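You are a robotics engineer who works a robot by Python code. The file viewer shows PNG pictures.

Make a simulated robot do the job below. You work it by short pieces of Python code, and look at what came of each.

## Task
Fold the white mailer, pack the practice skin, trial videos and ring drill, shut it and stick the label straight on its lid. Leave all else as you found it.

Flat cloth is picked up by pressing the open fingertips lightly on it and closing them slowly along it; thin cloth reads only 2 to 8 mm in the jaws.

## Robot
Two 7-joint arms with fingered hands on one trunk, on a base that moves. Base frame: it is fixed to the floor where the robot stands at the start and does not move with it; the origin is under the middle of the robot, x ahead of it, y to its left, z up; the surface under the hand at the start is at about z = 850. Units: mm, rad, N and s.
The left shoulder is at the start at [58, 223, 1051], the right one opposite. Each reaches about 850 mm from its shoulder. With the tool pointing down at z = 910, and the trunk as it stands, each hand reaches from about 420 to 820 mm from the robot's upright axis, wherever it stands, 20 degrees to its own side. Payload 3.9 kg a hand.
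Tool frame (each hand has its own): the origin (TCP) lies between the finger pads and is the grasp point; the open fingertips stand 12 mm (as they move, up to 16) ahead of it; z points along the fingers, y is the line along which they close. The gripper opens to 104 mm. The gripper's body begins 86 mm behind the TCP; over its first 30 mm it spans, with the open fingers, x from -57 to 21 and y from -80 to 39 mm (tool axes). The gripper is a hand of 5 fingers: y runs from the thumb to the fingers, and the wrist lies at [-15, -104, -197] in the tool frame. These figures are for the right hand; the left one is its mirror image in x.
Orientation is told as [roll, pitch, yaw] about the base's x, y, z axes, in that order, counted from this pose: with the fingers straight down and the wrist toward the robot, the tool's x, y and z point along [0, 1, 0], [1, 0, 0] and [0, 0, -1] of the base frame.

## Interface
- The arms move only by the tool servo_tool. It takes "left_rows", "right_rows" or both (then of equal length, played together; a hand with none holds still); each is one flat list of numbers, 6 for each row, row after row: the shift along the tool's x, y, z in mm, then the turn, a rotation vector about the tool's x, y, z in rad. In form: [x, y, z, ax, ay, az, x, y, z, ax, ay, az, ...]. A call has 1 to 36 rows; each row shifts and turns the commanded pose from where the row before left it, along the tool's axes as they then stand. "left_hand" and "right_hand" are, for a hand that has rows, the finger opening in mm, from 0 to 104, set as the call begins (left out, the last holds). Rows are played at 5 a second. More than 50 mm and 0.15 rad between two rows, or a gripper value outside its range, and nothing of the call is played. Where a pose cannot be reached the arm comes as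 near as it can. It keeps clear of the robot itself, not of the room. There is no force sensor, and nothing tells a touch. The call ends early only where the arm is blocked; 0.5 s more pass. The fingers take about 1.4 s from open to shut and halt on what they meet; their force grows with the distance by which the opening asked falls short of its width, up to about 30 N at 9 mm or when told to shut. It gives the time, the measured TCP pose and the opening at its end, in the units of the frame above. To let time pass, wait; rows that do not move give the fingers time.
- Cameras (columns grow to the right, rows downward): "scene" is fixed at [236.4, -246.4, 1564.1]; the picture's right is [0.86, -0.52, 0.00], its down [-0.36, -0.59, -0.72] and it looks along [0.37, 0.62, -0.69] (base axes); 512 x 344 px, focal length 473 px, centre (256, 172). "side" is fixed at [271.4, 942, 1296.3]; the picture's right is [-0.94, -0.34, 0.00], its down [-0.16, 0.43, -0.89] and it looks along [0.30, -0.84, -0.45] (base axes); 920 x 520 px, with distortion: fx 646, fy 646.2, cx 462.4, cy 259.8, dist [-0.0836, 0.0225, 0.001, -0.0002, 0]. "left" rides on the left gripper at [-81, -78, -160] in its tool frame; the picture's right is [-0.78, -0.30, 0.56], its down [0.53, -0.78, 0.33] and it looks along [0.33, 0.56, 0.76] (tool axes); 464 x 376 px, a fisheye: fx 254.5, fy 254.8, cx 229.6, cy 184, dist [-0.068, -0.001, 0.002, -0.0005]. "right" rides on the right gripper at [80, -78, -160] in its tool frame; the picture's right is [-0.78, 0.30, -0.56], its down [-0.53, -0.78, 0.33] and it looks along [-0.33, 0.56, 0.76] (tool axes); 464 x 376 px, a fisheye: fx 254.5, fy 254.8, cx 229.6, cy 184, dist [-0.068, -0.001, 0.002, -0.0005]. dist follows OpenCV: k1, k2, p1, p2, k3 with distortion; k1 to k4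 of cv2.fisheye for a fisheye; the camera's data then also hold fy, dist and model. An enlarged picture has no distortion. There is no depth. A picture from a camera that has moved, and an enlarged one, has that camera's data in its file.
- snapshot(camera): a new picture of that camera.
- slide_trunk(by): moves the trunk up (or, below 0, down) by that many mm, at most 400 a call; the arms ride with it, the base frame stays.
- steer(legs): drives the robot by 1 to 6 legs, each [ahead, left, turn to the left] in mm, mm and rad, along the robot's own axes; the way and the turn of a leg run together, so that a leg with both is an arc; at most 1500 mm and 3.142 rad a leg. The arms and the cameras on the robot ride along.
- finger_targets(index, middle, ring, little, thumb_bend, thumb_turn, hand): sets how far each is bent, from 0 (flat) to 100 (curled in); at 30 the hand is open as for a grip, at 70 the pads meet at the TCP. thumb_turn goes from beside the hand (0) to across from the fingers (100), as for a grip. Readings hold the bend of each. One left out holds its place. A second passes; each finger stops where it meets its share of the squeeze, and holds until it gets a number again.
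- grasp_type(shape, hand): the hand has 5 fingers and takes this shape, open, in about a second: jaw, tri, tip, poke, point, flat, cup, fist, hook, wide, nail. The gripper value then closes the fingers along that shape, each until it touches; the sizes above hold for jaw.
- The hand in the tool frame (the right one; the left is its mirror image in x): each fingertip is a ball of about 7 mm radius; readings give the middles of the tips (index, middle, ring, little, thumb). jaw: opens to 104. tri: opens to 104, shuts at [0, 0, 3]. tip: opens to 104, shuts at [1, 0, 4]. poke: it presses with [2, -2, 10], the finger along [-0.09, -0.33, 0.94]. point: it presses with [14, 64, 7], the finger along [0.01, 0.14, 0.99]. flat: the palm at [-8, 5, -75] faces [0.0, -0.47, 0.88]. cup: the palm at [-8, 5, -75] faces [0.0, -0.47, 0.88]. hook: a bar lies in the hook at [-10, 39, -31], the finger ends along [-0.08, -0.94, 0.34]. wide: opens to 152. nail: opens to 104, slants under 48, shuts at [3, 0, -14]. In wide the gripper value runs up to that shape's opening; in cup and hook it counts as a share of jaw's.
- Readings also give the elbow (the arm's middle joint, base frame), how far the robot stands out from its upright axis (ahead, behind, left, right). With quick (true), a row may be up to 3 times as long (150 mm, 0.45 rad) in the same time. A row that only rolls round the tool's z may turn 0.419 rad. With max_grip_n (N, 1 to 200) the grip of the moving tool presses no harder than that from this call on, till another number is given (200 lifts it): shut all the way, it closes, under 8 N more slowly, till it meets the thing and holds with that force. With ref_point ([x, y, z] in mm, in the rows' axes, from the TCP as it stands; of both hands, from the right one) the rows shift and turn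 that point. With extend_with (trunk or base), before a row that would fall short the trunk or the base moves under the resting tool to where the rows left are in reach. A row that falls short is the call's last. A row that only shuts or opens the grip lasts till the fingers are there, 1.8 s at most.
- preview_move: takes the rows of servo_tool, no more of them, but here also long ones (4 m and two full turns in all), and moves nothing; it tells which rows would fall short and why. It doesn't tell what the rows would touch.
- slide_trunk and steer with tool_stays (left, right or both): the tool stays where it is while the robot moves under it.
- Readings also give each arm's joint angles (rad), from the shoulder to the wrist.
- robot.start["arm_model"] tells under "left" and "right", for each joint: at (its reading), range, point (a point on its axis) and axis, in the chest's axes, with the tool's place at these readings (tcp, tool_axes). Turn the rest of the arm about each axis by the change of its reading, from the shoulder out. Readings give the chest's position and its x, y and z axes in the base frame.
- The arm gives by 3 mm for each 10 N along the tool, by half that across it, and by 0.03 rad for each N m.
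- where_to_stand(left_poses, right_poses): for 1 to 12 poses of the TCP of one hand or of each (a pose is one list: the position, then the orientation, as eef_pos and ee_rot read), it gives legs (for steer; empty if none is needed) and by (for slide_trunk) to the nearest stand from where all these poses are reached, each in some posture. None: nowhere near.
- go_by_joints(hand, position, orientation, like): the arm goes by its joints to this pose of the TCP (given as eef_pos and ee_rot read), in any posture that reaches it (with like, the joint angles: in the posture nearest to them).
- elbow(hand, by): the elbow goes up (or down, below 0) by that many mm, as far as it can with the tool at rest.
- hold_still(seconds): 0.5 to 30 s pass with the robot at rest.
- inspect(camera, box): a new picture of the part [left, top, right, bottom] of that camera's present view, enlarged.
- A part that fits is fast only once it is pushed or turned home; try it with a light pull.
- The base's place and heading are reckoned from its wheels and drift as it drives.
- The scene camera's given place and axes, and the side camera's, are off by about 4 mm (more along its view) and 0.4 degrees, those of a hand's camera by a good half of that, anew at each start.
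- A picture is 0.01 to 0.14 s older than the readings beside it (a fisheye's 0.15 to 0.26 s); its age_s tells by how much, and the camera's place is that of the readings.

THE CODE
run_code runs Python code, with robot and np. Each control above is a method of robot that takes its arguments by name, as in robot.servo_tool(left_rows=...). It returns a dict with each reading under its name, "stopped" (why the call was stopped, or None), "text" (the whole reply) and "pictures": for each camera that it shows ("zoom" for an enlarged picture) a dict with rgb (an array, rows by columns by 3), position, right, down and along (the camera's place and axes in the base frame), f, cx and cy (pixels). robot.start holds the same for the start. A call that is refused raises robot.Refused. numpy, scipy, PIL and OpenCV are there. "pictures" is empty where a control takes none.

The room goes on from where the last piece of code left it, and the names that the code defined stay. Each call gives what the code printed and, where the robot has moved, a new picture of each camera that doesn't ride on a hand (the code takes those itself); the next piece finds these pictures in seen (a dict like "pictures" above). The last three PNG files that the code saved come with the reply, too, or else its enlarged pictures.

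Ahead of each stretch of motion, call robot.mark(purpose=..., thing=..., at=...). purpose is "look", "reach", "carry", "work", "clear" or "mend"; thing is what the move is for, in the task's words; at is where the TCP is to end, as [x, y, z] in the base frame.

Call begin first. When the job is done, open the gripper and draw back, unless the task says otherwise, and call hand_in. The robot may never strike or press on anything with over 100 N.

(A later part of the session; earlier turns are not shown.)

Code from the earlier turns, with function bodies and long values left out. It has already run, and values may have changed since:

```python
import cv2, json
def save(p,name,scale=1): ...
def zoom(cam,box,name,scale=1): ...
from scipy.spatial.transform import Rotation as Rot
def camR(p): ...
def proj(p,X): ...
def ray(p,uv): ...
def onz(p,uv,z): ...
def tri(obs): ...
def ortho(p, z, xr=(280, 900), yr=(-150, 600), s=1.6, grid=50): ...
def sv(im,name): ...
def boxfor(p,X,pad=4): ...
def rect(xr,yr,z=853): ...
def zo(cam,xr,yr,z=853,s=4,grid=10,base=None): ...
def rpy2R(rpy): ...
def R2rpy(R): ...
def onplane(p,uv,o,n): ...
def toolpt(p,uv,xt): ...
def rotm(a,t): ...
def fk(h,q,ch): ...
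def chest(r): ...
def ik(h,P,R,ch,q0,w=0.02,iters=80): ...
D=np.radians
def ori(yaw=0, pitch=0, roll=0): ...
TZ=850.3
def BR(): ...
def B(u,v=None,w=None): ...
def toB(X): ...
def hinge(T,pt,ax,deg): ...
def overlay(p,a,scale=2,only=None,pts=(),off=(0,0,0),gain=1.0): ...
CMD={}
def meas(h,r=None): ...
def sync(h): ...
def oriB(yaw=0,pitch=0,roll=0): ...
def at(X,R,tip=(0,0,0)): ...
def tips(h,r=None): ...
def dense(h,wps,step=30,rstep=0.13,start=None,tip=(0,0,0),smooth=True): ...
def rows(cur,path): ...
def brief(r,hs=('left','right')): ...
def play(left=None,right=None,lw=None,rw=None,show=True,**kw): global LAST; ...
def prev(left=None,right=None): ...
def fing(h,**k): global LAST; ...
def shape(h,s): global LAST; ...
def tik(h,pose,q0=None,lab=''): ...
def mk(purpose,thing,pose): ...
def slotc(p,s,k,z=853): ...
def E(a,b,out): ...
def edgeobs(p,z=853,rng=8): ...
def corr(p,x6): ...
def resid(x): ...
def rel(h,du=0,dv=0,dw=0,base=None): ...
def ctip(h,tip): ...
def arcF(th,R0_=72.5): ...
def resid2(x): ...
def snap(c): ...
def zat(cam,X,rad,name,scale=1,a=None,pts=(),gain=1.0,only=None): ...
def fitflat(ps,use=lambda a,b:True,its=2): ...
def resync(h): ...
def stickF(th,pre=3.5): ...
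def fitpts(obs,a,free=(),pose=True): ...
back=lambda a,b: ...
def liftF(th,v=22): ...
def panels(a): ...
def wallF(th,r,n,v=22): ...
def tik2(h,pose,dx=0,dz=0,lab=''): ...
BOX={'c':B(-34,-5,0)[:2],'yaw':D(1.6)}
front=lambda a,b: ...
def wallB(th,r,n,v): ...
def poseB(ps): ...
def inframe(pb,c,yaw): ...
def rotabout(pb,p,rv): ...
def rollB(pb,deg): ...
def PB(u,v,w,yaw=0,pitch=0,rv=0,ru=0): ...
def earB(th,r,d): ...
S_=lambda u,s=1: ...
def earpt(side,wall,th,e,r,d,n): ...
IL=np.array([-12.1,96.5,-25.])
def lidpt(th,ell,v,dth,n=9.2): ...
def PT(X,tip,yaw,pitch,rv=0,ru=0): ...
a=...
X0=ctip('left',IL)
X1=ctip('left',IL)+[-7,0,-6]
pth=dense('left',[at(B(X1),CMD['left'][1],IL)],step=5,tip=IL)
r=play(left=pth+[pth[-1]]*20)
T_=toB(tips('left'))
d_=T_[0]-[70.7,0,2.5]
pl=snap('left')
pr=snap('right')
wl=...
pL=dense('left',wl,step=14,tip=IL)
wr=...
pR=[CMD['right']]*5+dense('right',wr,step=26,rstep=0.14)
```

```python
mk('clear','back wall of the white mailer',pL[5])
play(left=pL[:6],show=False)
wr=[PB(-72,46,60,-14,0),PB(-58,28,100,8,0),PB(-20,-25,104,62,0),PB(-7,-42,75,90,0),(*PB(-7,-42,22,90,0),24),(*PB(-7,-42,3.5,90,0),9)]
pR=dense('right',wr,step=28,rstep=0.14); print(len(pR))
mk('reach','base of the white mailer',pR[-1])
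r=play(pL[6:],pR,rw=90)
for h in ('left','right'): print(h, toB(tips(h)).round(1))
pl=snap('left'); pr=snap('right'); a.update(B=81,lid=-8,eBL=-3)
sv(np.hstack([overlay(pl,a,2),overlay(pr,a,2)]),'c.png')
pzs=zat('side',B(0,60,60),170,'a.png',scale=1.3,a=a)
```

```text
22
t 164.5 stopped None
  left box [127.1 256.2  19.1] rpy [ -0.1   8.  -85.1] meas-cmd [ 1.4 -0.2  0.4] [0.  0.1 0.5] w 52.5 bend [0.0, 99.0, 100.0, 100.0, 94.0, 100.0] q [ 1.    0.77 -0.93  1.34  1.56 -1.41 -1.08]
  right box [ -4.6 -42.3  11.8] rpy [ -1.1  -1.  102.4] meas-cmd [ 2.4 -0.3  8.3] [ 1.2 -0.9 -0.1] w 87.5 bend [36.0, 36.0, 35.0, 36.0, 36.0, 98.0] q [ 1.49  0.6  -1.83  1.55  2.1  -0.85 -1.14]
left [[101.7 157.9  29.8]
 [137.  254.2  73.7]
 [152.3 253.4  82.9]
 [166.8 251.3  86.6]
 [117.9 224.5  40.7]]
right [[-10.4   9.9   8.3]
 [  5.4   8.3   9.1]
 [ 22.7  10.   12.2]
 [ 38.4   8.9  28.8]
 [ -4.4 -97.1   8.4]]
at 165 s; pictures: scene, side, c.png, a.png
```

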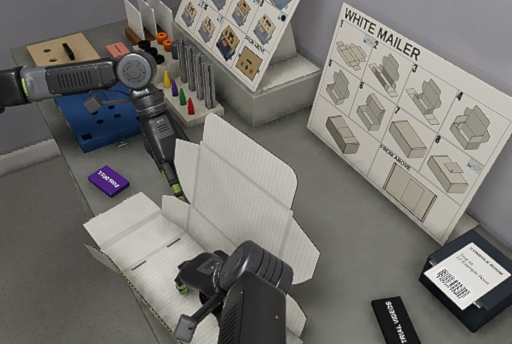

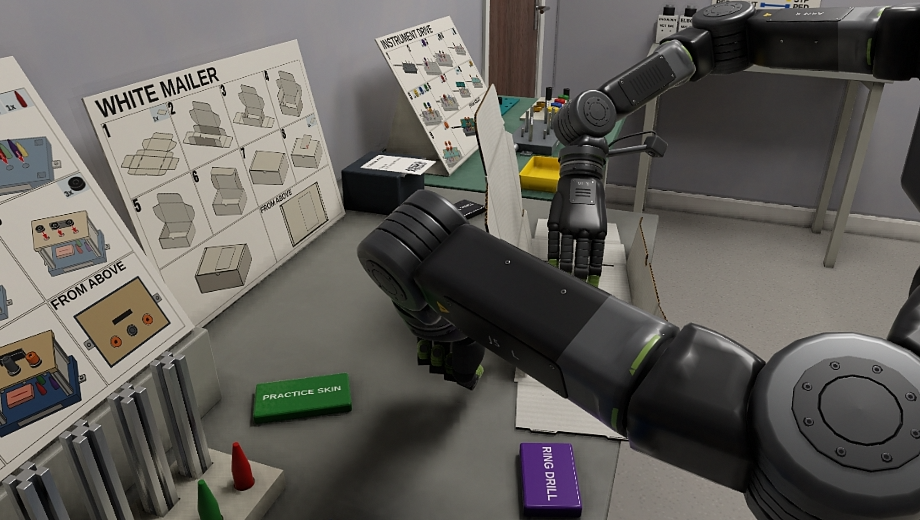

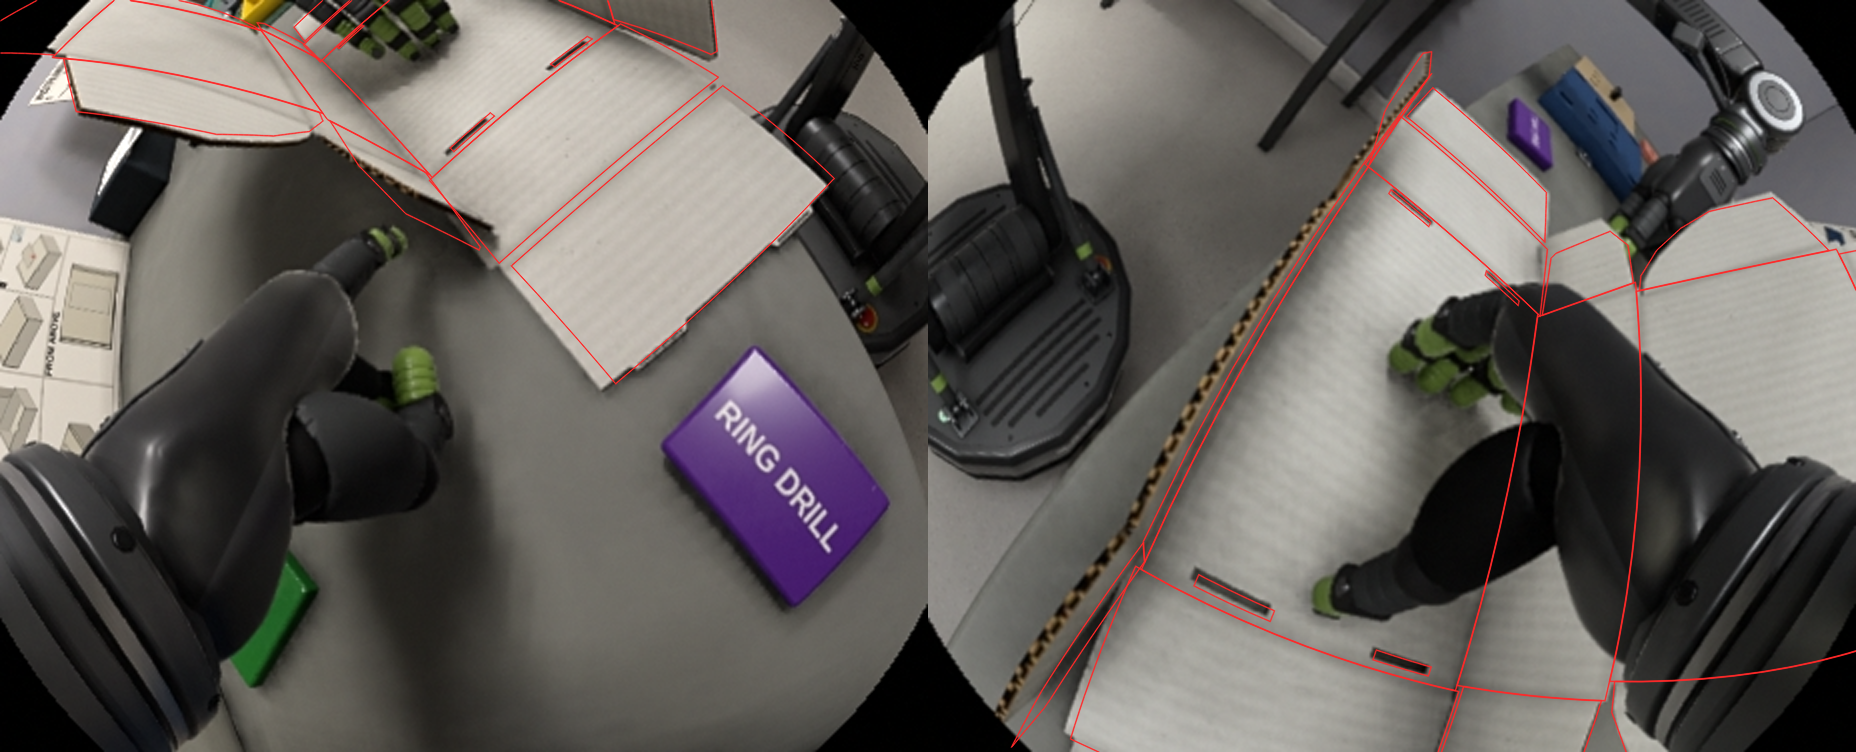

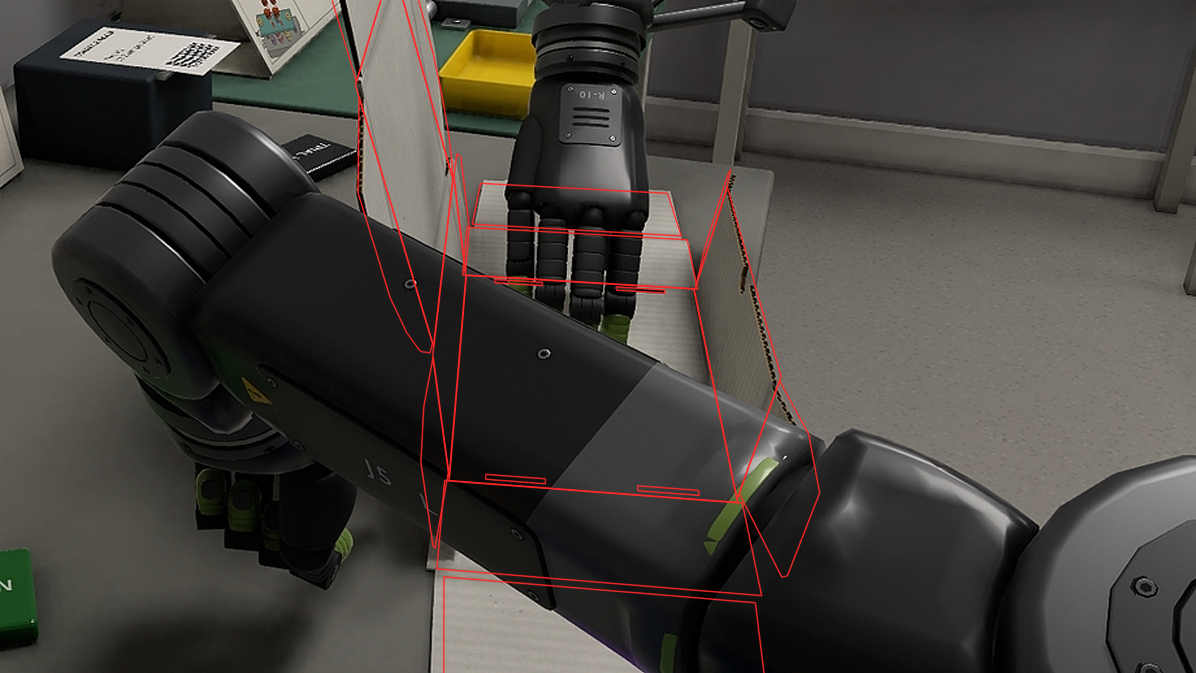

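```python
def slotfit(ps,rad=14,show=False):
    ob=[]
    for p in ps:
        g=np.asarray(p['rgb']).astype(np.float32).mean(2)
        for s in (1,-1):
            for k in (1,-1):
                uu=np.arange(k*38-15-rad,k*38+15+rad,.5); vv=np.arange(s*109-rad,s*109+rad,.5); U,V=np.meshgrid(uu,vv)
                uv=proj(p,B(np.c_[U.ravel(),V.ravel(),np.full(U.size,1.8)])).astype(np.float32)-.5
                if uv[:,0].min()<0 or uv[:,1].min()<0 or uv[:,0].max()>g.shape[1]-1 or uv[:,1].max()>g.shape[0]-1: continue
                im=cv2.remap(g,uv[:,0].reshape(U.shape),uv[:,1].reshape(U.shape),cv2.INTER_LINEAR)
                bg=cv2.morphologyEx(im,cv2.MORPH_CLOSE,np.ones((21,1),np.uint8)); d=(bg-im)/np.maximum(bg,1)
                if d.max()<.25: continue
                n,lab,st,cen=cv2.connectedComponentsWithStats((d>max(.18,.45*np.percentile(d,98))).astype(np.uint8))
                for i in range(1,n):
                    if 54<=st[i,2]<=68 and st[i,3]<24 and st[i,4]>150:
                        m=lab==i; ob.append(((k*38,s*109),(U[m].mean(),V[m].mean())))
    if len(ob)<2: print('too few slots',ob); return
    A=np.array([o[0] for o in ob],float); M=np.array([o[1] for o in ob]); ca,cm=A.mean(0),M.mean(0)
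    H=(A-ca).T@(M-cm); an=np.arctan2(H[0,1]-H[1,0],H[0,0]+H[1,1]); Q=np.array([[np.cos(an),-np.sin(an)],[np.sin(an),np.cos(an)]]); t=cm-Q@ca
    BOX['c']=B(t[0],t[1],0)[:2]; BOX['yaw']+=an
    print('box',BOX['c'].round(1),np.degrees(BOX['yaw']).round(2),[tuple(x) for x in A.astype(int).tolist()],np.linalg.norm(A@Q.T+t-M,axis=1).round(1))
slotfit([pl,pr])
# back ear, then front ear
wB=[PT(earpt(1,'B',81,e,24,d,-9.2),IL,yw,-8) for e,d,yw in [(5,47,-98),(45,47,-95),(90,48,-85),(120,48,-70),(150,48,-55)]]
wF=[PT(earpt(1,'F',81,e,22,d,n),IL,yw,pt) for e,d,n,yw,pt in [(-11,48,-22,-50,-8),(0,48,-9.2,-50,-8),(45,48,-9.2,-62,-8),(90,48,-9.2,-85,-8),(120,48,-9.2,-95,-8),(150,48,-9.2,-102,-8)]]
camR_=toB(meas('right')[0]+meas('right')[1]@np.array([80,-78,-160.])); print('camR',camR_.round(0))
for p in wB+wF:
    tik2('left',p,lab=str(toB(p[0]+p[1]@IL).round(0))); print('      cam',toB(p[0]+p[1]@np.array([-81,-78,-160.])).round(0))
```

```text
box [376.  187.4] 11.28 [(38, 109), (-38, 109), (-38, 109), (38, -109), (-38, -109)] [1.3 1.8 2.8 0.6 0. ]
camR [ -86. -125.  169.]
[ 79. 160.  25.] left ok 0.72 [ 1.11  0.84 -1.16  1.4   1.7  -1.29 -1.09] el [ 165.  663. 1089.] wr [ 440.  536. 1074.]
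      cam [ 33. 322. 183.]
[ 48. 152.  30.] left ok 0.77 [ 1.05  0.92 -1.14  1.6   1.65 -1.23 -0.92] el [ 142.  680. 1089.] wr [ 401.  523. 1079.]
      cam [ -7. 311. 188.]
[ 27. 122.  34.] left ok 0.69 [ 0.99  0.96 -1.12  1.82  1.49 -1.15 -0.55] el [ 129.  688. 1083.] wr [ 356.  487. 1083.]
      cam [-55. 269. 192.]
[29. 96. 33.] left ok 0.53 [ 0.96  0.95 -1.14  1.99  1.25 -1.11 -0.08] el [ 127.  686. 1077.] wr [ 318.  451. 1082.]
      cam [-89. 217. 191.]
[43. 75. 31.] left ok 0.45 [ 0.99  0.88 -1.21  2.07  1.   -1.15  0.37] el [ 143.  672. 1070.] wr [ 296.  410. 1080.]
      cam [-102.  162.  189.]
[-105.  155.   19.] left NO 38 0.00 [ 0.46  1.24 -1.03  2.51  0.63 -1.14  0.66] el [  18.  735. 1086.] wr [ 143.  461. 1053.]
      cam [-256.  229.  177.]
[-83. 160.  23.] left NO 15 0.00 [ 0.51  1.25 -1.01  2.51  0.72 -1.11  0.61] el [  22.  736. 1092.] wr [ 151.  463. 1066.]
      cam [-235.  234.  181.]
[-47. 153.  29.] left ok 0.17 [ 0.67  1.22 -1.    2.34  1.06 -1.04  0.18] el [  42.  732. 1095.] wr [ 210.  481. 1077.]
      cam [-180.  256.  186.]
[-27. 121.  32.] left ok 0.48 [ 0.91  1.04 -1.1   2.03  1.41 -1.12 -0.42] el [ 102.  704. 1083.] wr [ 303.  477. 1081.]
      cam [-109.  269.  190.]
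[-29.  96.  31.] left ok 0.60 [ 1.01  0.93 -1.18  1.91  1.5  -1.16 -0.6 ] el [ 137.  681. 1081.] wr [ 337.  453. 1080.]
      cam [-84. 256. 189.]
[-43.  75.  29.] left ok 0.65 [ 1.06  0.85 -1.24  1.86  1.53 -1.19 -0.69] el [ 158.  663. 1079.] wr [ 349.  428. 1078.]
      cam [-78. 240. 187.]
at 165 s; pictures: none, as the robot has not moved
```

```python
wB=[PT(earpt(1,'B',th,e,15,d,-9.2),IL,yw,-10) for th,e,d,yw in [(81,5,47,-98),(81,45,47,-95),(81,90,48,-85),(78,120,48,-70),(74,152,48,-55)]]
pth=dense('left',wB,step=13,tip=IL); print(len(pth))
mk('work','left back ear of the white mailer',pth[-1])
r=play(left=pth+[pth[-1]]*14); brief(r,['right'])
print(toB(tips('left'))[0].round(1),ctip('left',IL).round(1))
pl=snap('left'); pr=snap('right'); slotfit([pl,pr]); a.update(eBL=140,B=75)
sv(np.hstack([overlay(pl,a,2),overlay(pr,a,2)]),'c.png')
pzc=zat('scene',B(30,100,40),120,'b.png',scale=1.6,a=a)
```

```text
15
t 170.9 stopped None
  left box [ -1.1 160.8  16.6] rpy [  0.2   9.8 -43.3] meas-cmd [ 0.6 -1.8 -0.9] [-0.  -0.3  0.4] w 51.6 bend [1.0, 99.0, 100.0, 100.0, 94.0, 100.0] q [ 0.82  0.78 -0.99  2.04  0.95 -1.32  0.3 ]
t 170.9 stopped None
  right box [ -4.2 -42.9  12. ] rpy [ -1.1  -0.5 102.3] meas-cmd [ 2.8 -0.   8.5] [ 0.7 -1.  -0.2] w 90.2 bend [37.0, 36.0, 35.0, 36.0, 35.0, 98.0] q [ 1.5   0.6  -1.83  1.55  2.1  -0.85 -1.13]
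[38.3 69.6 22.4] [45.4 74.2 25.4]
box [376.6 188.3] 11.55 [(38, 109), (-38, 109), (-38, 109), (38, -109), (-38, -109)] [0.4 0.4 2.  0.9 0.8]
at 172 s; pictures: scene, side, c.png, b.png
```

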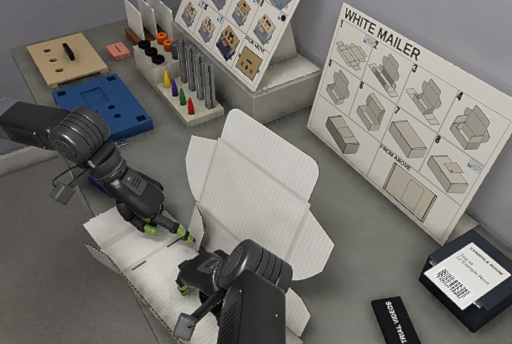

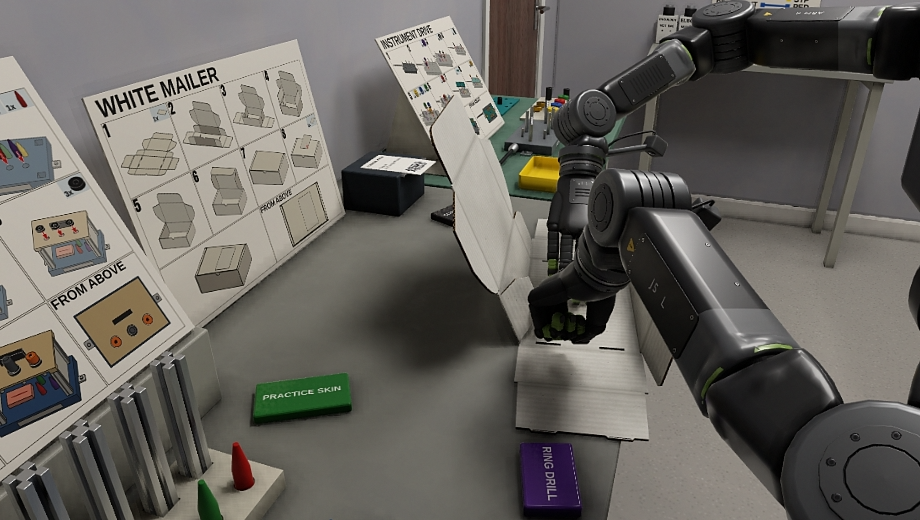

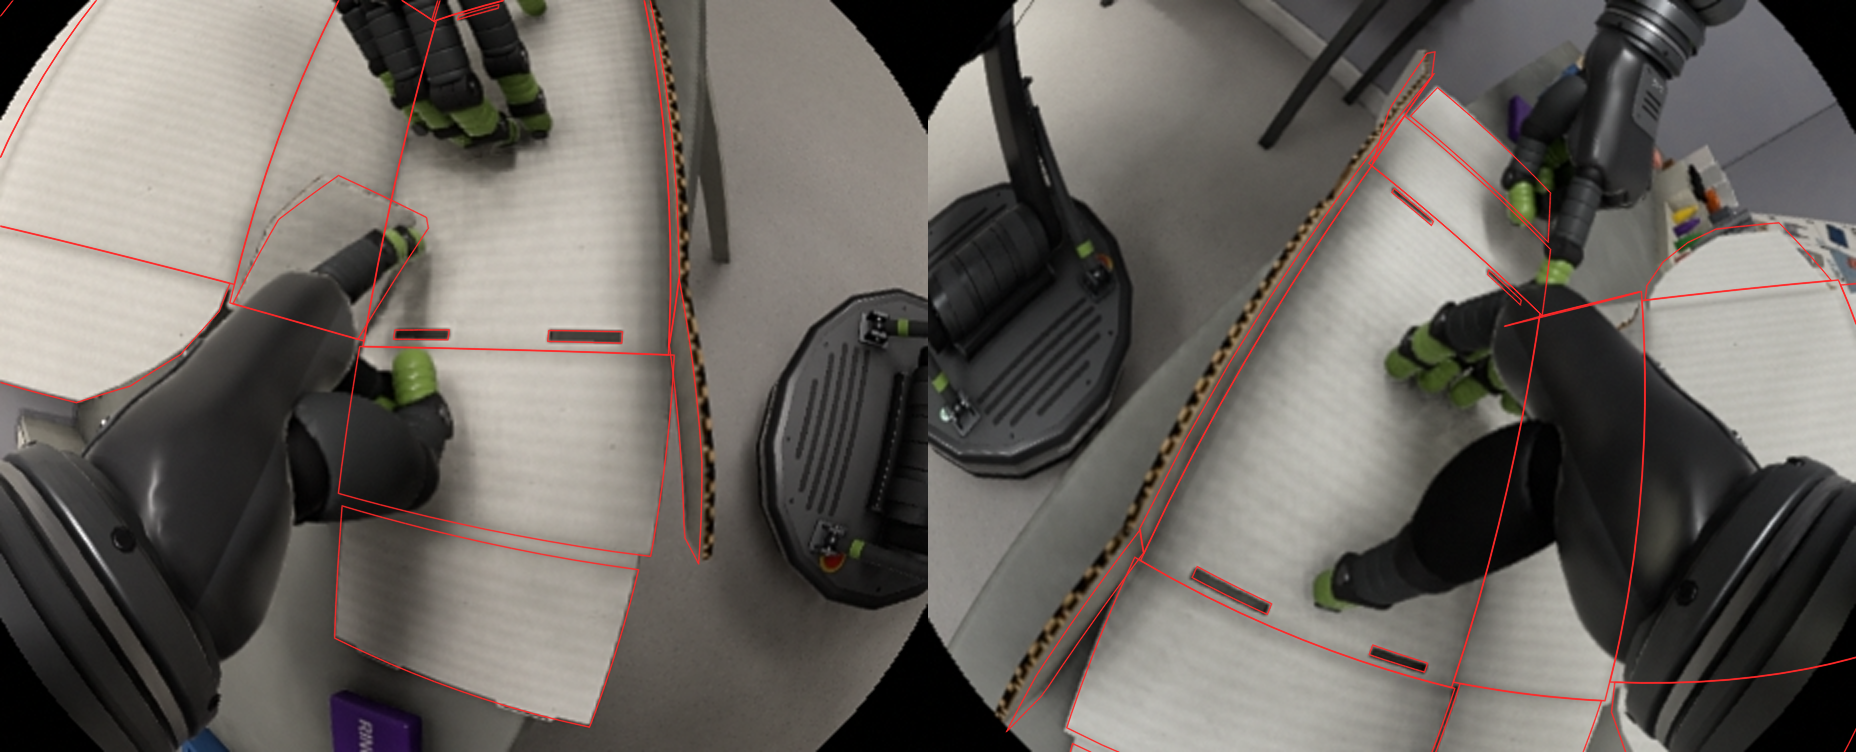

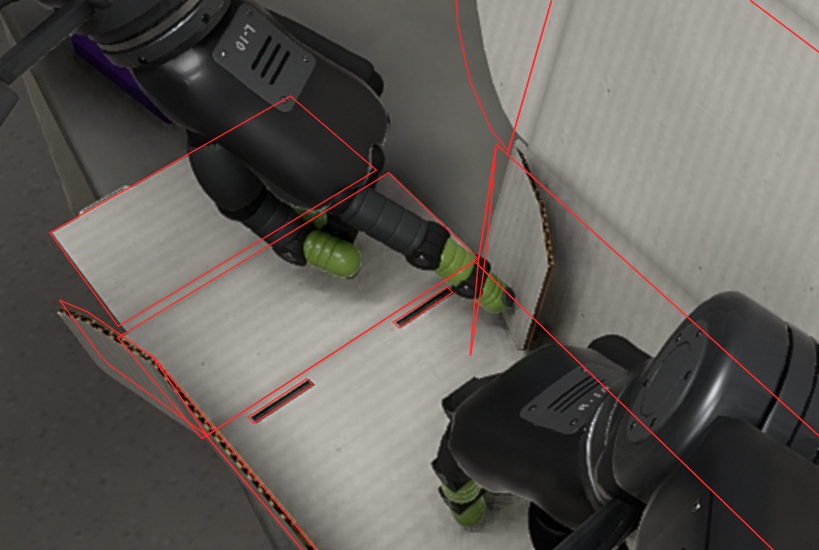

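```python
wl=[PT((10,88,28),IL,-65,-10),PT((-18,140,34),IL,-78,-10),PT((-62,198,36),IL,-85,-10),PT((-112,194,28),IL,-85,-10),PT((-110,162,17),IL,-85,-10)]
pth=dense('left',wl,step=26,tip=IL); print(len(pth))
mk('reach','left front ear of the white mailer',pth[-1])
r=play(left=pth)
pl=snap('left'); pr=snap('right'); slotfit([pl,pr]); a.update(eBL=80,B=79)
sv(np.hstack([overlay(pl,a,2),overlay(pr,a,2)]),'c.png')
pzc=zat('scene',B(0,100,40),140,'b.png',scale=1.6,a=a)
```

```text
12
t 174.5 stopped None
  left box [-106.7  259.     9.8] rpy [  0.    9.9 -72.7] meas-cmd [-0.1 -3.1  0.7] [-0.1 -0.   0.7] w 51.7 bend [0.0, 99.0, 100.0, 100.0, 94.0, 100.0] q [ 0.61  1.23 -0.95  2.32  1.27 -1.08 -0.3 ]
box [375.4 188.3] 11.21 [(38, 109), (-38, 109), (38, -109), (-38, -109)] [2.2 2.6 0.3 0.5]
at 174 s; pictures: scene, side, c.png, b.png
```

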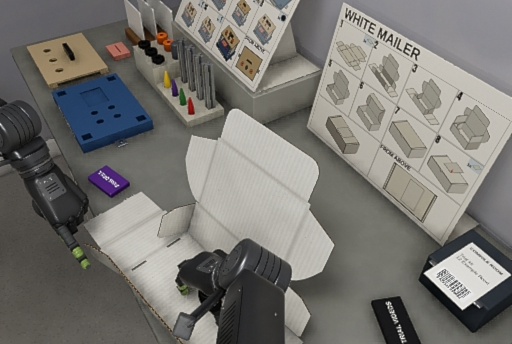

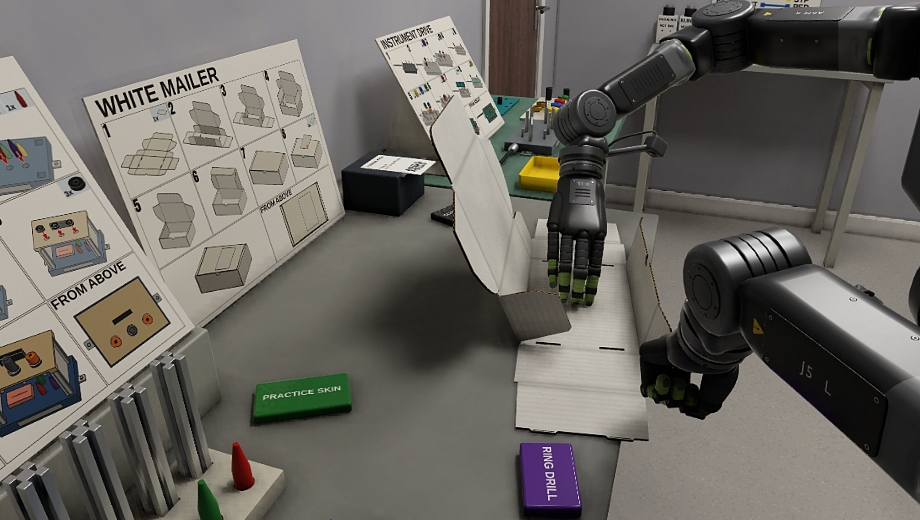

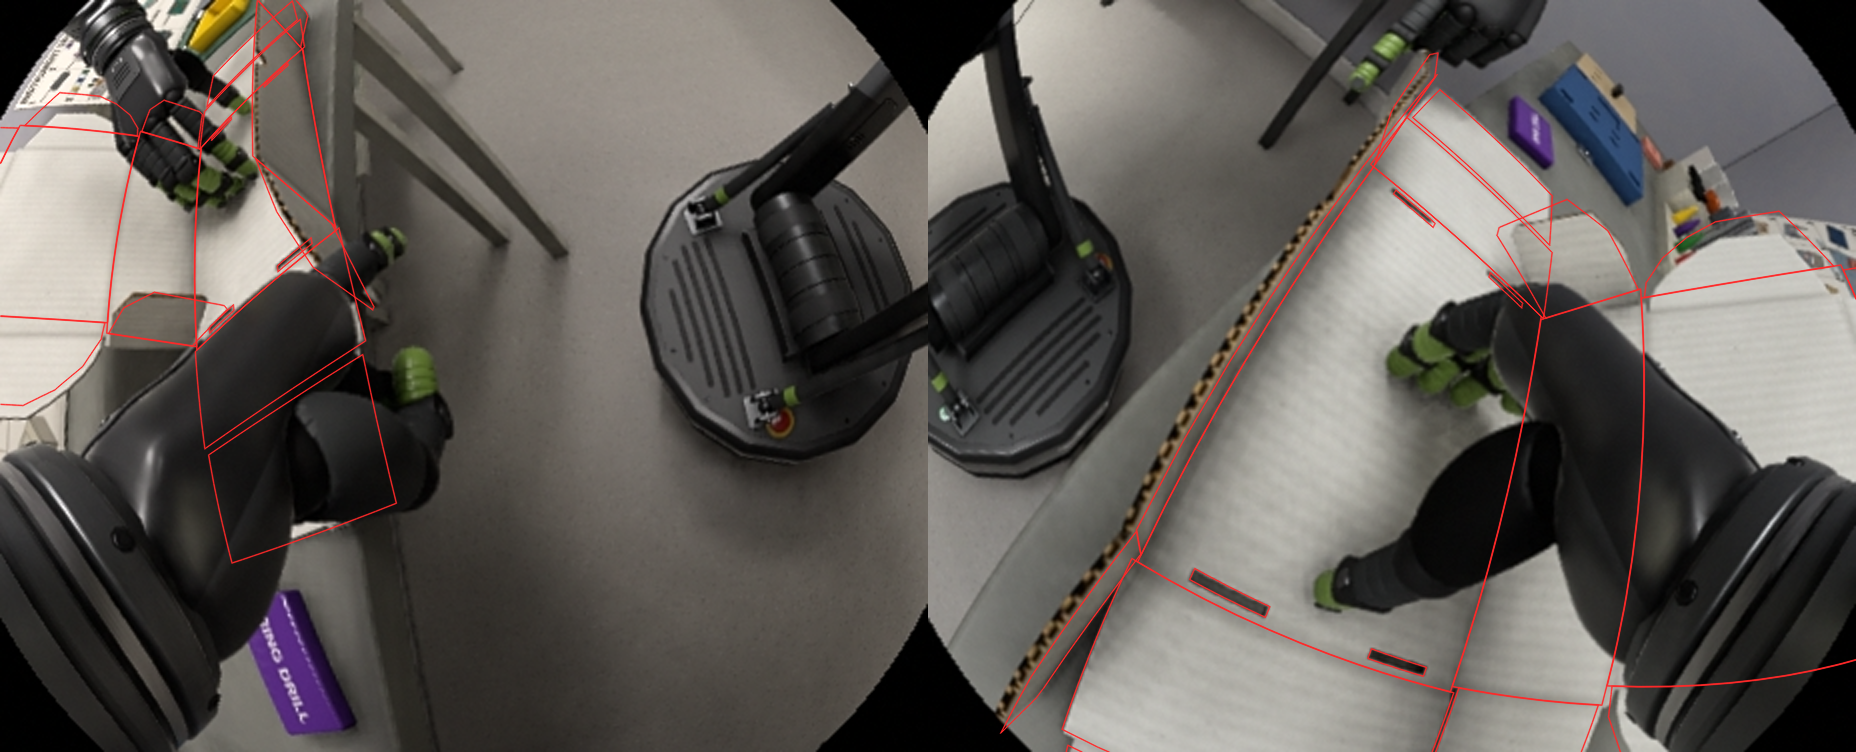

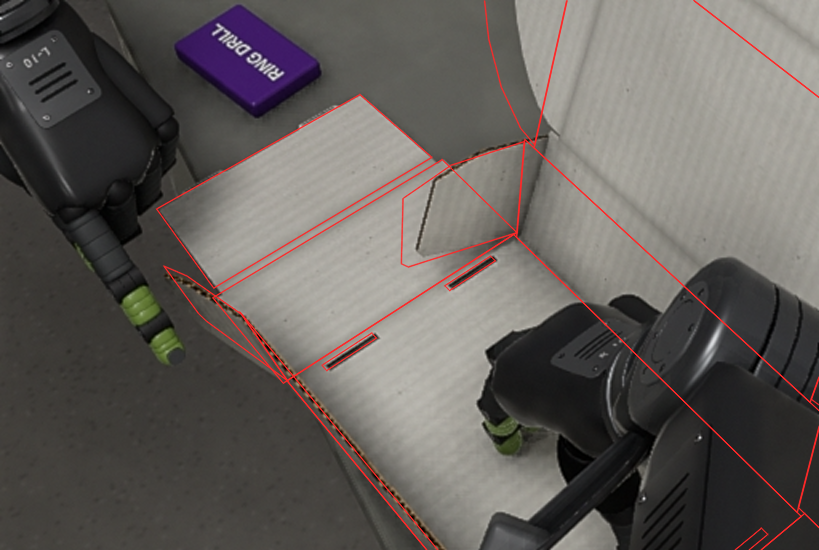

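```python
slotfit([pr,pzc])
wF=[PT(earpt(1,'F',th,e,18,d,-9.2),IL,yw,-10) for th,e,d,yw in [(81,5,47,-84),(83,45,47,-84),(81,90,48,-90),(77,120,48,-98),(73,148,48,-104)]]
pth=dense('left',wF,step=14,tip=IL); print(len(pth))
mk('work','left front ear of the white mailer',pth[-1])
r=play(left=pth+[pth[-1]]*14); brief(r,['right'])
print(toB(tips('left'))[0].round(1),ctip('left',IL).round(1))
pl=snap('left'); pr=snap('right'); slotfit([pl,pr]); a.update(eBL=88,B=67,F=72,eFL=145)
sv(np.hstack([overlay(pl,a,2),overlay(pr,a,2)]),'c.png')
pzc=zat('scene',B(0,100,40),140,'b.png',scale=1.6,a=a)
```

```text
box [375.6 188.5] 11.22 [(-38, 109), (38, -109), (-38, -109), (38, 109), (-38, 109)] [2.7 0.1 0.5 0.8 1.7]
15
t 180.8 stopped None
  left box [ -7.4 168.6  21.4] rpy [  0.1   9.9 -92.2] meas-cmd [ 1.  -1.4 -0.2] [-0.1 -0.1  0.6] w 59.0 bend [0.0, 99.0, 100.0, 100.0, 94.0, 100.0] q [ 0.92  0.77 -1.02  1.86  1.43 -1.37 -0.7 ]
t 180.8 stopped None
  right box [ -5.  -43.4  13.1] rpy [ -1.   -0.5 102.3] meas-cmd [1.8 0.6 9.6] [ 0.7 -0.8 -0.1] w 90.5 bend [36.0, 36.0, 35.0, 36.0, 35.0, 98.0] q [ 1.5   0.6  -1.83  1.55  2.1  -0.85 -1.13]
[-36.6  64.8  38.6] [-44.2  76.5  29.4]
box [376.5 187.8] 11.23 [(-38, 109), (-38, -109), (38, -109), (-38, -109)] [0.8 1.4 1.  0.9]
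at 182 s; pictures: scene, side, c.png, b.png
```

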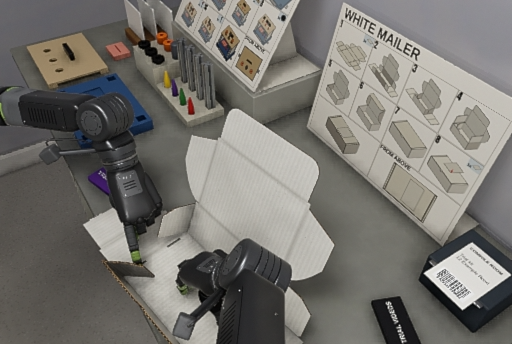

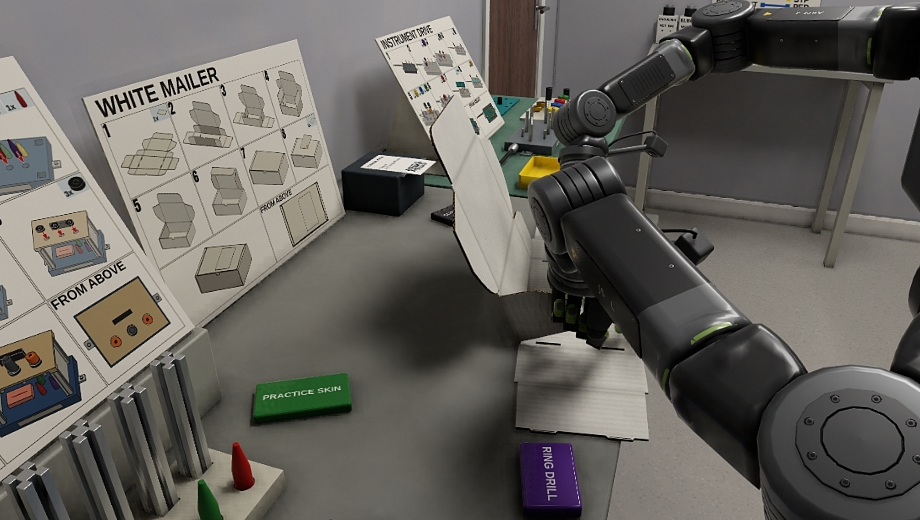

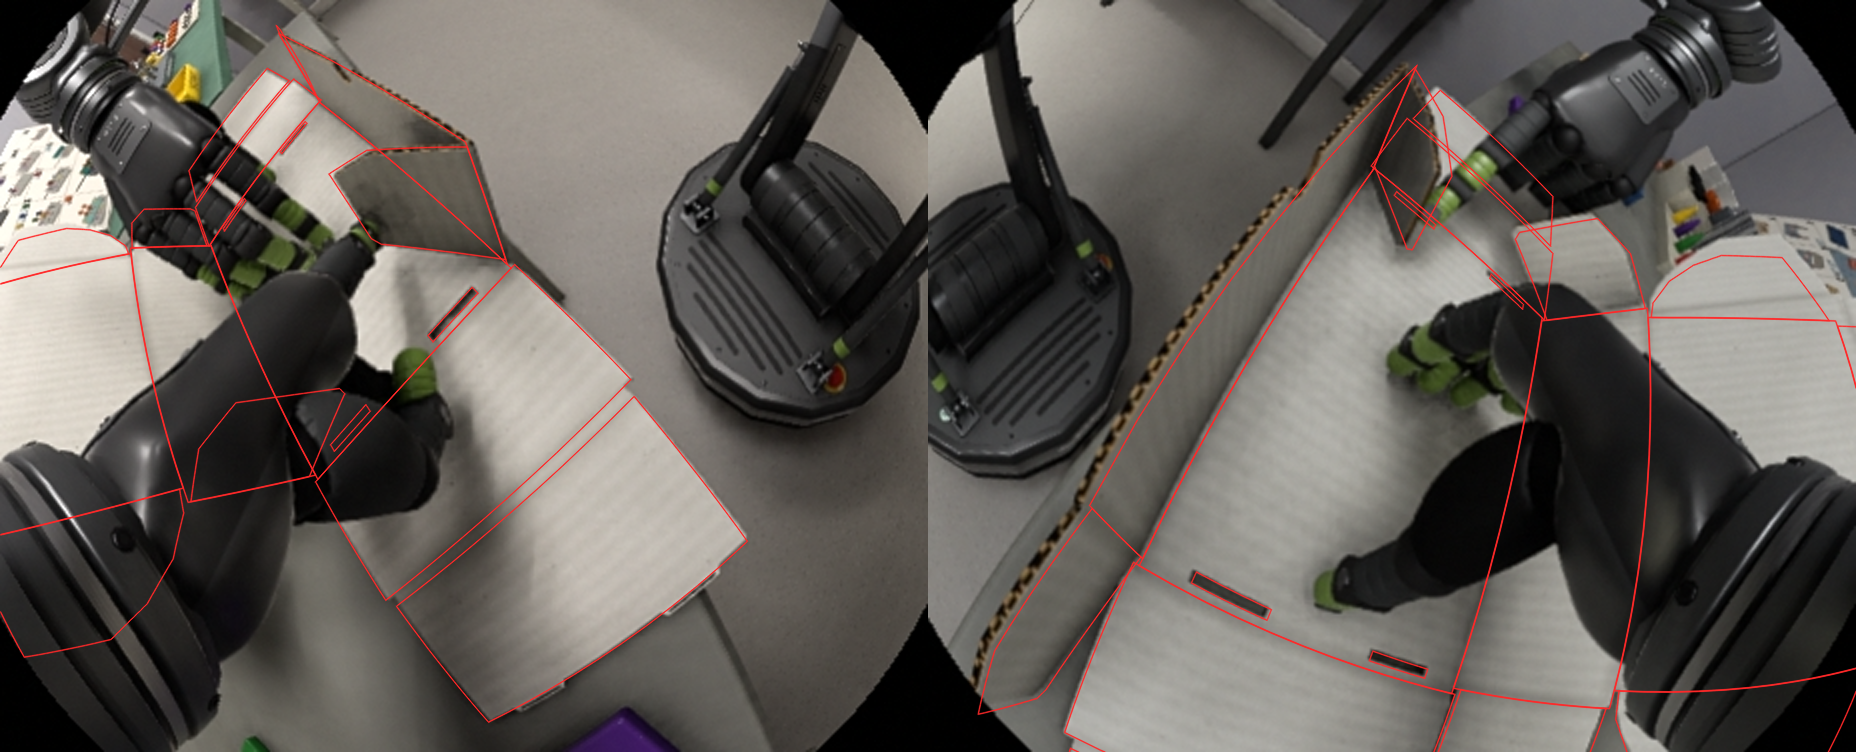

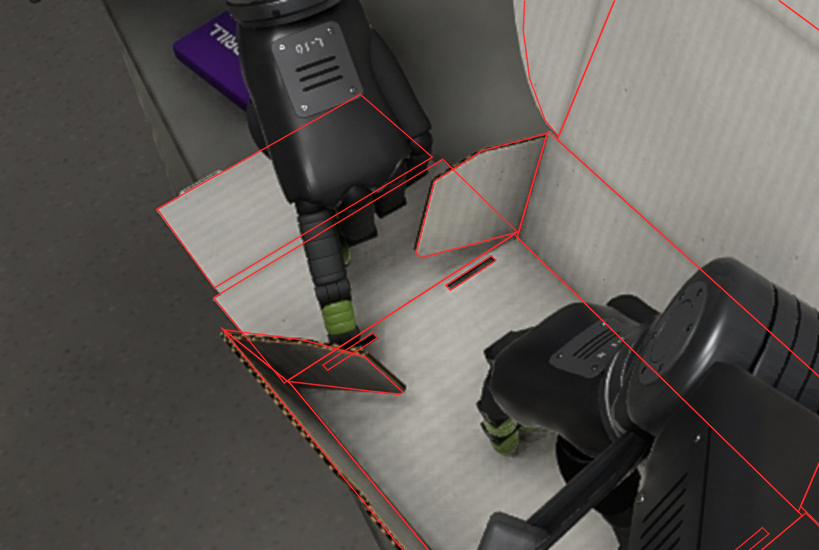

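```python
zE=zat('left',B(-50,250,0),70,'a.png',scale=1.3,gain=1.3,a=a,only=['iL','oL'])
def sidept(s,phi,beta,ell,n,u):
    f=D(phi); m=D(phi+beta/2); q=D(phi+beta)
    P=np.array([115+72*np.cos(f)+5.5*np.cos(m)+ell*np.cos(q)+n*np.sin(q),2.5+72*np.sin(f)+5.5*np.sin(m)+ell*np.sin(q)-n*np.cos(q)])
    return np.array([u,s*P[0],P[1]])
FIST=np.array([[0,5,-10.],[10,40,-25],[55,35,-35],[55,-5,-30],[57,30,-95],[-25,-40,-50]])
wl=[PT((-12,92,36),IL,-92,-10),PT((-25,140,45),IL,-85,-10),PT((-85,150,55),IL,-80,-10),PT(wallF(58,55,9.2,100),IL,-75,-10),PT(wallF(78,55,9.2,92),IL,-75,-10),PT(wallF(100,55,9.2,92),IL,-75,-10)]
w2=[PT((-112,120,62),IL,-70,-2),PT((-130,225,42),IL,-56,18),PT((-98,275,-16),IL,-50,34),PT((-58,238,-16),IL,-50,38)]
w3=[PT(sidept(1,ph,be,el,9.2,u),IL,yw,pt) for ph,be,el,u,yw,pt in [(12,6,42,-56,-50,38),(35,20,38,-42,-52,34),(60,33,35,-30,-68,24),(88,48,35,-22,-85,10),(90,85,36,-20,-90,-5)]]
for p in wl+w2+w3:
    tik2('left',p,lab=str(toB(p[0]+p[1]@IL).round(0))); F_=p[0]+FIST@p[1].T; print('      fist',F_.round(0).tolist())
```

```text
[-12.  92.  36.] left ok 0.63 [ 1.08  0.9  -1.23  1.88  1.48 -1.18 -0.53] el [ 149.  676. 1089.] wr [ 347.  446. 1091.]
      fist [[344.0, 369.0, 887.0], [360.0, 334.0, 896.0], [404.0, 345.0, 907.0], [397.0, 384.0, 909.0], [406.0, 339.0, 967.0], [313.0, 402.0, 935.0]]
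[-25. 140.  45.] left ok 0.47 [ 0.97  1.08 -1.12  2.04  1.46 -1.16 -0.44] el [  99.  712. 1100.] wr [ 304.  489. 1100.]
      fist [[310.0, 413.0, 896.0], [330.0, 380.0, 905.0], [373.0, 396.0, 916.0], [361.0, 434.0, 918.0], [376.0, 391.0, 976.0], [276.0, 442.0, 944.0]]
[-85. 150.  55.] left ok 0.19 [ 0.84  1.22 -1.05  2.32  1.35 -1.12 -0.19] el [  56.  734. 1111.] wr [ 228.  485. 1110.]
      fist [[242.0, 409.0, 906.0], [264.0, 378.0, 915.0], [305.0, 398.0, 926.0], [291.0, 435.0, 928.0], [309.0, 393.0, 986.0], [205.0, 435.0, 954.0]]
[-108.  100.   44.] left ok 0.10 [ 0.9   1.07 -1.2   2.41  1.1  -1.17  0.17] el [  94.  711. 1087.] wr [ 202.  428. 1099.]
      fist [[221.0, 353.0, 896.0], [247.0, 325.0, 904.0], [286.0, 347.0, 915.0], [268.0, 384.0, 917.0], [290.0, 343.0, 975.0], [182.0, 376.0, 943.0]]
[-91.  92.  54.] left ok 0.15 [ 0.99  1.04 -1.22  2.37  1.16 -1.18  0.16] el [ 109.  705. 1093.] wr [ 219.  423. 1109.]
      fist [[239.0, 349.0, 906.0], [264.0, 320.0, 914.0], [303.0, 343.0, 925.0], [286.0, 379.0, 927.0], [308.0, 339.0, 985.0], [200.0, 371.0, 953.0]]
[-70.  92.  58.] left ok 0.21 [ 1.02  1.03 -1.22  2.3   1.21 -1.18  0.1 ] el [ 115.  703. 1097.] wr [ 240.  427. 1113.]
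      fist [[260.0, 353.0, 910.0], [285.0, 324.0, 918.0], [324.0, 347.0, 929.0], [306.0, 383.0, 931.0], [328.0, 343.0, 989.0], [221.0, 375.0, 957.0]]
[-112.  120.   62.] left ok 0.00 [ 0.59  1.24 -0.96  2.51  1.02 -0.99  0.18] el [  31.  736. 1095.] wr [ 165.  464. 1092.]
      fist [[206.0, 369.0, 901.0], [233.0, 343.0, 914.0], [269.0, 371.0, 924.0], [248.0, 405.0, 921.0], [269.0, 374.0, 985.0], [162.0, 393.0, 942.0]]
[-130.  225.   42.] left ok 0.10 [ 0.82  1.7  -1.89  2.42 -1.27 -0.24  2.1 ] el [ -66.  759. 1205.] wr [ 51. 575. 994.]
      fist [[155.0, 450.0, 850.0], [183.0, 437.0, 875.0], [209.0, 474.0, 883.0], [183.0, 500.0, 866.0], [194.0, 492.0, 938.0], [98.0, 471.0, 874.0]]
[-98. 275. -16.] left ok 0.57 [-0.07  1.43 -1.19  1.95  1.11  0.72 -0.33] el [ -43.  753. 1127.] wr [ 39. 624. 865.]
      fist [[182.0, 490.0, 771.0], [204.0, 485.0, 803.0], [225.0, 526.0, 808.0], [201.0, 545.0, 782.0], [197.0, 551.0, 855.0], [120.0, 508.0, 779.0]]
[-58. 238. -16.] left ok 0.63 [-0.02  1.29 -1.09  1.88  1.06  0.61 -0.29] el [ -40.  741. 1082.] wr [ 84. 597. 846.]
      fist [[232.0, 459.0, 766.0], [252.0, 455.0, 800.0], [273.0, 497.0, 804.0], [251.0, 514.0, 776.0], [242.0, 524.0, 849.0], [169.0, 477.0, 770.0]]
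[-56. 234.  23.] left ok 0.49 [-0.02  1.38 -1.07  2.02  1.18  0.59 -0.37] el [ -38.  750. 1112.] wr [ 87. 593. 885.]
      fist [[235.0, 455.0, 805.0], [255.0, 451.0, 839.0], [276.0, 493.0, 843.0], [253.0, 510.0, 815.0], [245.0, 520.0, 888.0], [172.0, 473.0, 809.0]]
[-42. 207.  74.] left ok 0.30 [-0.    1.49 -0.93  2.21  1.46  0.38 -0.54] el [ -33.  757. 1147.] wr [114. 575. 954.]
      fist [[252.0, 436.0, 860.0], [274.0, 430.0, 892.0], [296.0, 471.0, 898.0], [273.0, 490.0, 871.0], [269.0, 497.0, 945.0], [190.0, 456.0, 868.0]]
[-30. 160. 106.] left ok 0.31 [ 0.07  1.38 -0.54  2.2   1.8  -0.33 -0.78] el [ -24.  751. 1119.] wr [ 200.  566. 1032.]
      fist [[284.0, 410.0, 905.0], [306.0, 394.0, 933.0], [339.0, 426.0, 940.0], [320.0, 455.0, 919.0], [325.0, 451.0, 993.0], [231.0, 444.0, 923.0]]
[-22.  97. 110.] left ok 0.47 [ 0.7   1.05 -0.8   2.04  1.61 -0.98 -0.59] el [  77.  709. 1064.] wr [ 298.  505. 1096.]
      fist [[323.0, 366.0, 930.0], [342.0, 338.0, 951.0], [383.0, 357.0, 960.0], [372.0, 394.0, 948.0], [381.0, 372.0, 1018.0], [285.0, 408.0, 962.0]]
[-20.  76.  91.] left ok 0.54 [ 1.12  0.93 -1.17  1.97  1.54 -1.17 -0.44] el [ 146.  683. 1101.] wr [ 333.  446. 1130.]
      fist [[336.0, 352.0, 934.0], [353.0, 318.0, 946.0], [396.0, 331.0, 956.0], [388.0, 371.0, 955.0], [398.0, 331.0, 1017.0], [303.0, 387.0, 978.0]]
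at 182 s; pictures: a.png
```

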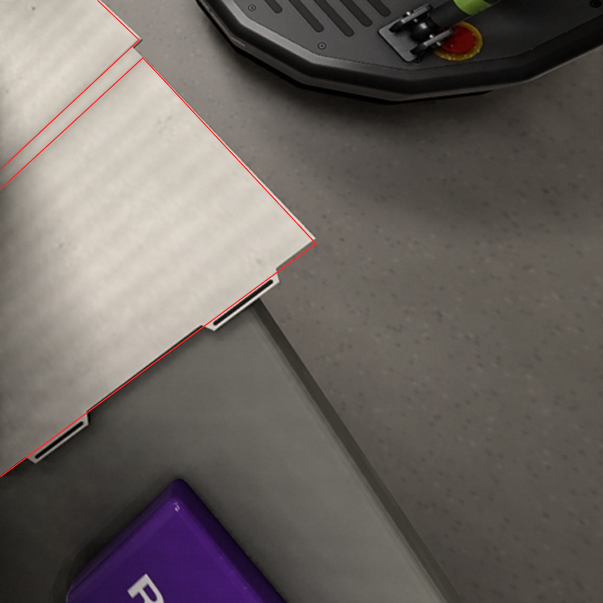

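```python
print(onz(zE,np.array([[254,304],[350,450],[446,600]])/1.3,TZ).round(1), B(-66,263,0).round(1),B(-58,238,0).round(1))
w2=[PT((-106,122,60),IL,-78,-5),PT((-120,235,34),IL,-68,12),PT((-98,272,-16),IL,-54,28),PT((-59,238,-16),IL,-52,32)]
w3=[PT(sidept(1,ph,be,el,9.2,u),IL,yw,pt) for ph,be,el,u,yw,pt in [(12,6,42,-56,-52,32),(35,20,38,-42,-54,28),(60,33,35,-30,-68,20),(88,48,35,-22,-85,8),(90,85,36,-20,-90,-5)]]
pA=dense('left',wl[:4]+[(*wl[4],10),(*wl[5],10)],step=26,tip=IL)
pB=dense('left',w2[:3]+[(*w2[3],16)],step=30,tip=IL,start=pA[-1]); pC=dense('left',w3,step=16,tip=IL,start=pB[-1])
print(len(pA),len(pB),len(pC))
prev(left=pA+pB); prev(left=pA+pB+pC)
for p in w2+w3[:3]: print((p[0]+FIST@p[1].T).round(0).tolist())
```

```text
[[284.6 440.9 850.3]
 [284.  478.1 850.3]
 [284.  508.9 850.3]] [260.6 433.  850.3] [273.3 410.  850.3]
17 13 18
every row is in reach
left fingertips at the last pose, as now bent (base frame): [[269.0, 408.0, 821.0], [208.0, 491.0, 804.0], [213.0, 507.0, 809.0], [220.0, 519.0, 812.0], [234.0, 450.0, 799.0]]
every row is in reach
left fingertips at the last pose, as now bent (base frame): [[339.0, 266.0, 932.0], [344.0, 360.0, 979.0], [359.0, 364.0, 987.0], [372.0, 368.0, 991.0], [337.0, 323.0, 947.0]]
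[[223.0, 377.0, 903.0], [247.0, 347.0, 915.0], [287.0, 369.0, 926.0], [271.0, 406.0, 924.0], [289.0, 369.0, 986.0], [184.0, 405.0, 947.0]]
[[176.0, 474.0, 851.0], [201.0, 453.0, 873.0], [235.0, 484.0, 881.0], [214.0, 516.0, 868.0], [227.0, 499.0, 939.0], [126.0, 504.0, 880.0]]
[[182.0, 495.0, 778.0], [206.0, 486.0, 808.0], [230.0, 525.0, 814.0], [205.0, 547.0, 791.0], [207.0, 548.0, 865.0], [122.0, 516.0, 792.0]]
[[227.0, 464.0, 773.0], [250.0, 458.0, 804.0], [273.0, 498.0, 810.0], [249.0, 519.0, 785.0], [247.0, 523.0, 858.0], [166.0, 484.0, 783.0]]
[[231.0, 461.0, 812.0], [254.0, 454.0, 843.0], [276.0, 494.0, 849.0], [253.0, 515.0, 824.0], [250.0, 519.0, 898.0], [170.0, 480.0, 822.0]]
[[249.0, 442.0, 868.0], [273.0, 433.0, 897.0], [297.0, 472.0, 904.0], [273.0, 495.0, 881.0], [275.0, 496.0, 954.0], [189.0, 463.0, 882.0]]
[[282.0, 413.0, 911.0], [305.0, 395.0, 937.0], [339.0, 427.0, 944.0], [319.0, 457.0, 926.0], [326.0, 449.0, 999.0], [230.0, 446.0, 933.0]]
at 182 s; pictures: scene, side
```

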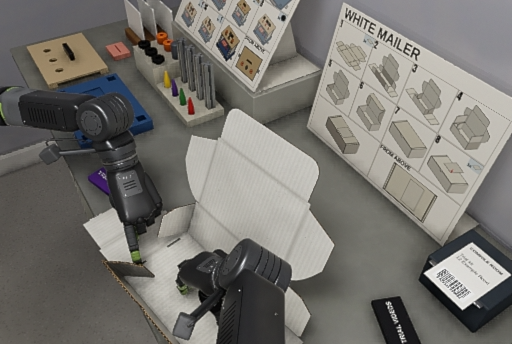

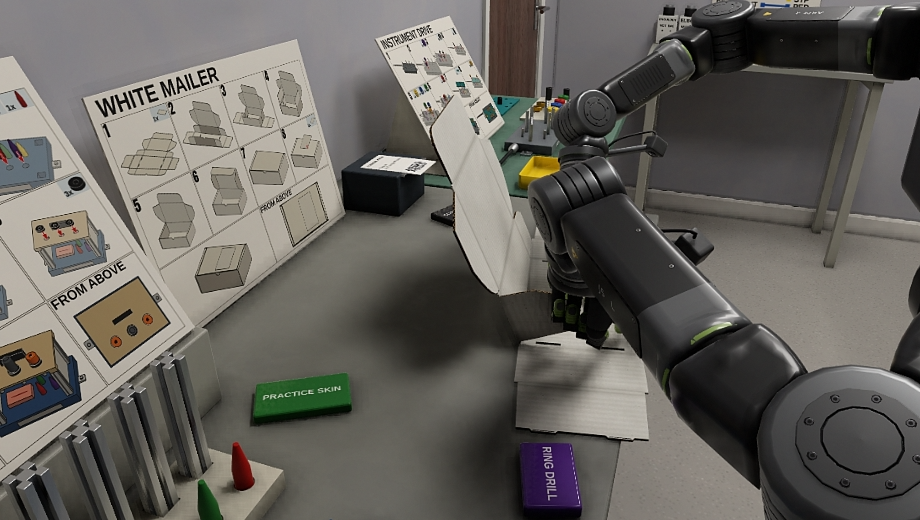

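```python
mk('work','front wall of the white mailer',pA[-1])
r=play(left=pA+[pA[-1]]*3); print(toB(tips('left'))[0].round(1))
w2=[PT((-106,122,60),IL,-78,-5),PT((-120,235,34),IL,-66,12),PT((-100,270,-16),IL,-51,28),PT((-59,238,-16),IL,-48,32)]
pB=dense('left',w2[:3]+[(*w2[3],16)],step=30,tip=IL)
mk('reach','left side wall of the white mailer',pB[-1])
r=play(left=pB); print(tips('left')[0].round(1),toB(tips('left'))[0].round(1))
pl=snap('left'); pr=snap('right'); slotfit([pr]); a.update(F=80,eFL=85)
sv(np.hstack([overlay(pl,a,2),overlay(pr,a,2)]),'c.png')
pzc=zat('scene',B(0,150,30),170,'b.png',scale=1.6,a=a)
pzs=zat('side',B(0,150,30),130,'a.png',scale=1.3,a=a)
```

```text
t 186.2 stopped None
  left box [-83.9 190.   49.8] rpy [  0.1  10.  -63.5] meas-cmd [ 0.3 -1.1 -0.6] [ 0.  -0.1  0.3] w 56.3 bend [0.0, 99.0, 100.0, 100.0, 94.0, 100.0] q [ 0.79  0.95 -0.94  2.31  1.16 -1.33  0.06]
[-65.1  86.7  62. ]
t 189.7 stopped None
  left box [-96.9 294.5 -89.1] rpy [  0.1 -32.  -36.4] meas-cmd [-1.  -2.6 -0.8] [ 0.1 -0.1  0.4] w 51.9 bend [0.0, 99.0, 100.0, 100.0, 94.0, 100.0] q [-0.07  1.34 -1.05  2.01  1.35  0.51 -0.55]
[272.2 407.8 833.5] [-59.5 236.1 -16.8]
box [374.2 187.4] 11.82 [(-38, 109), (38, -109), (-38, -109)] [1.5 0.9 0.7]
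at 190 s; pictures: scene, side, c.png, b.png, a.png
```

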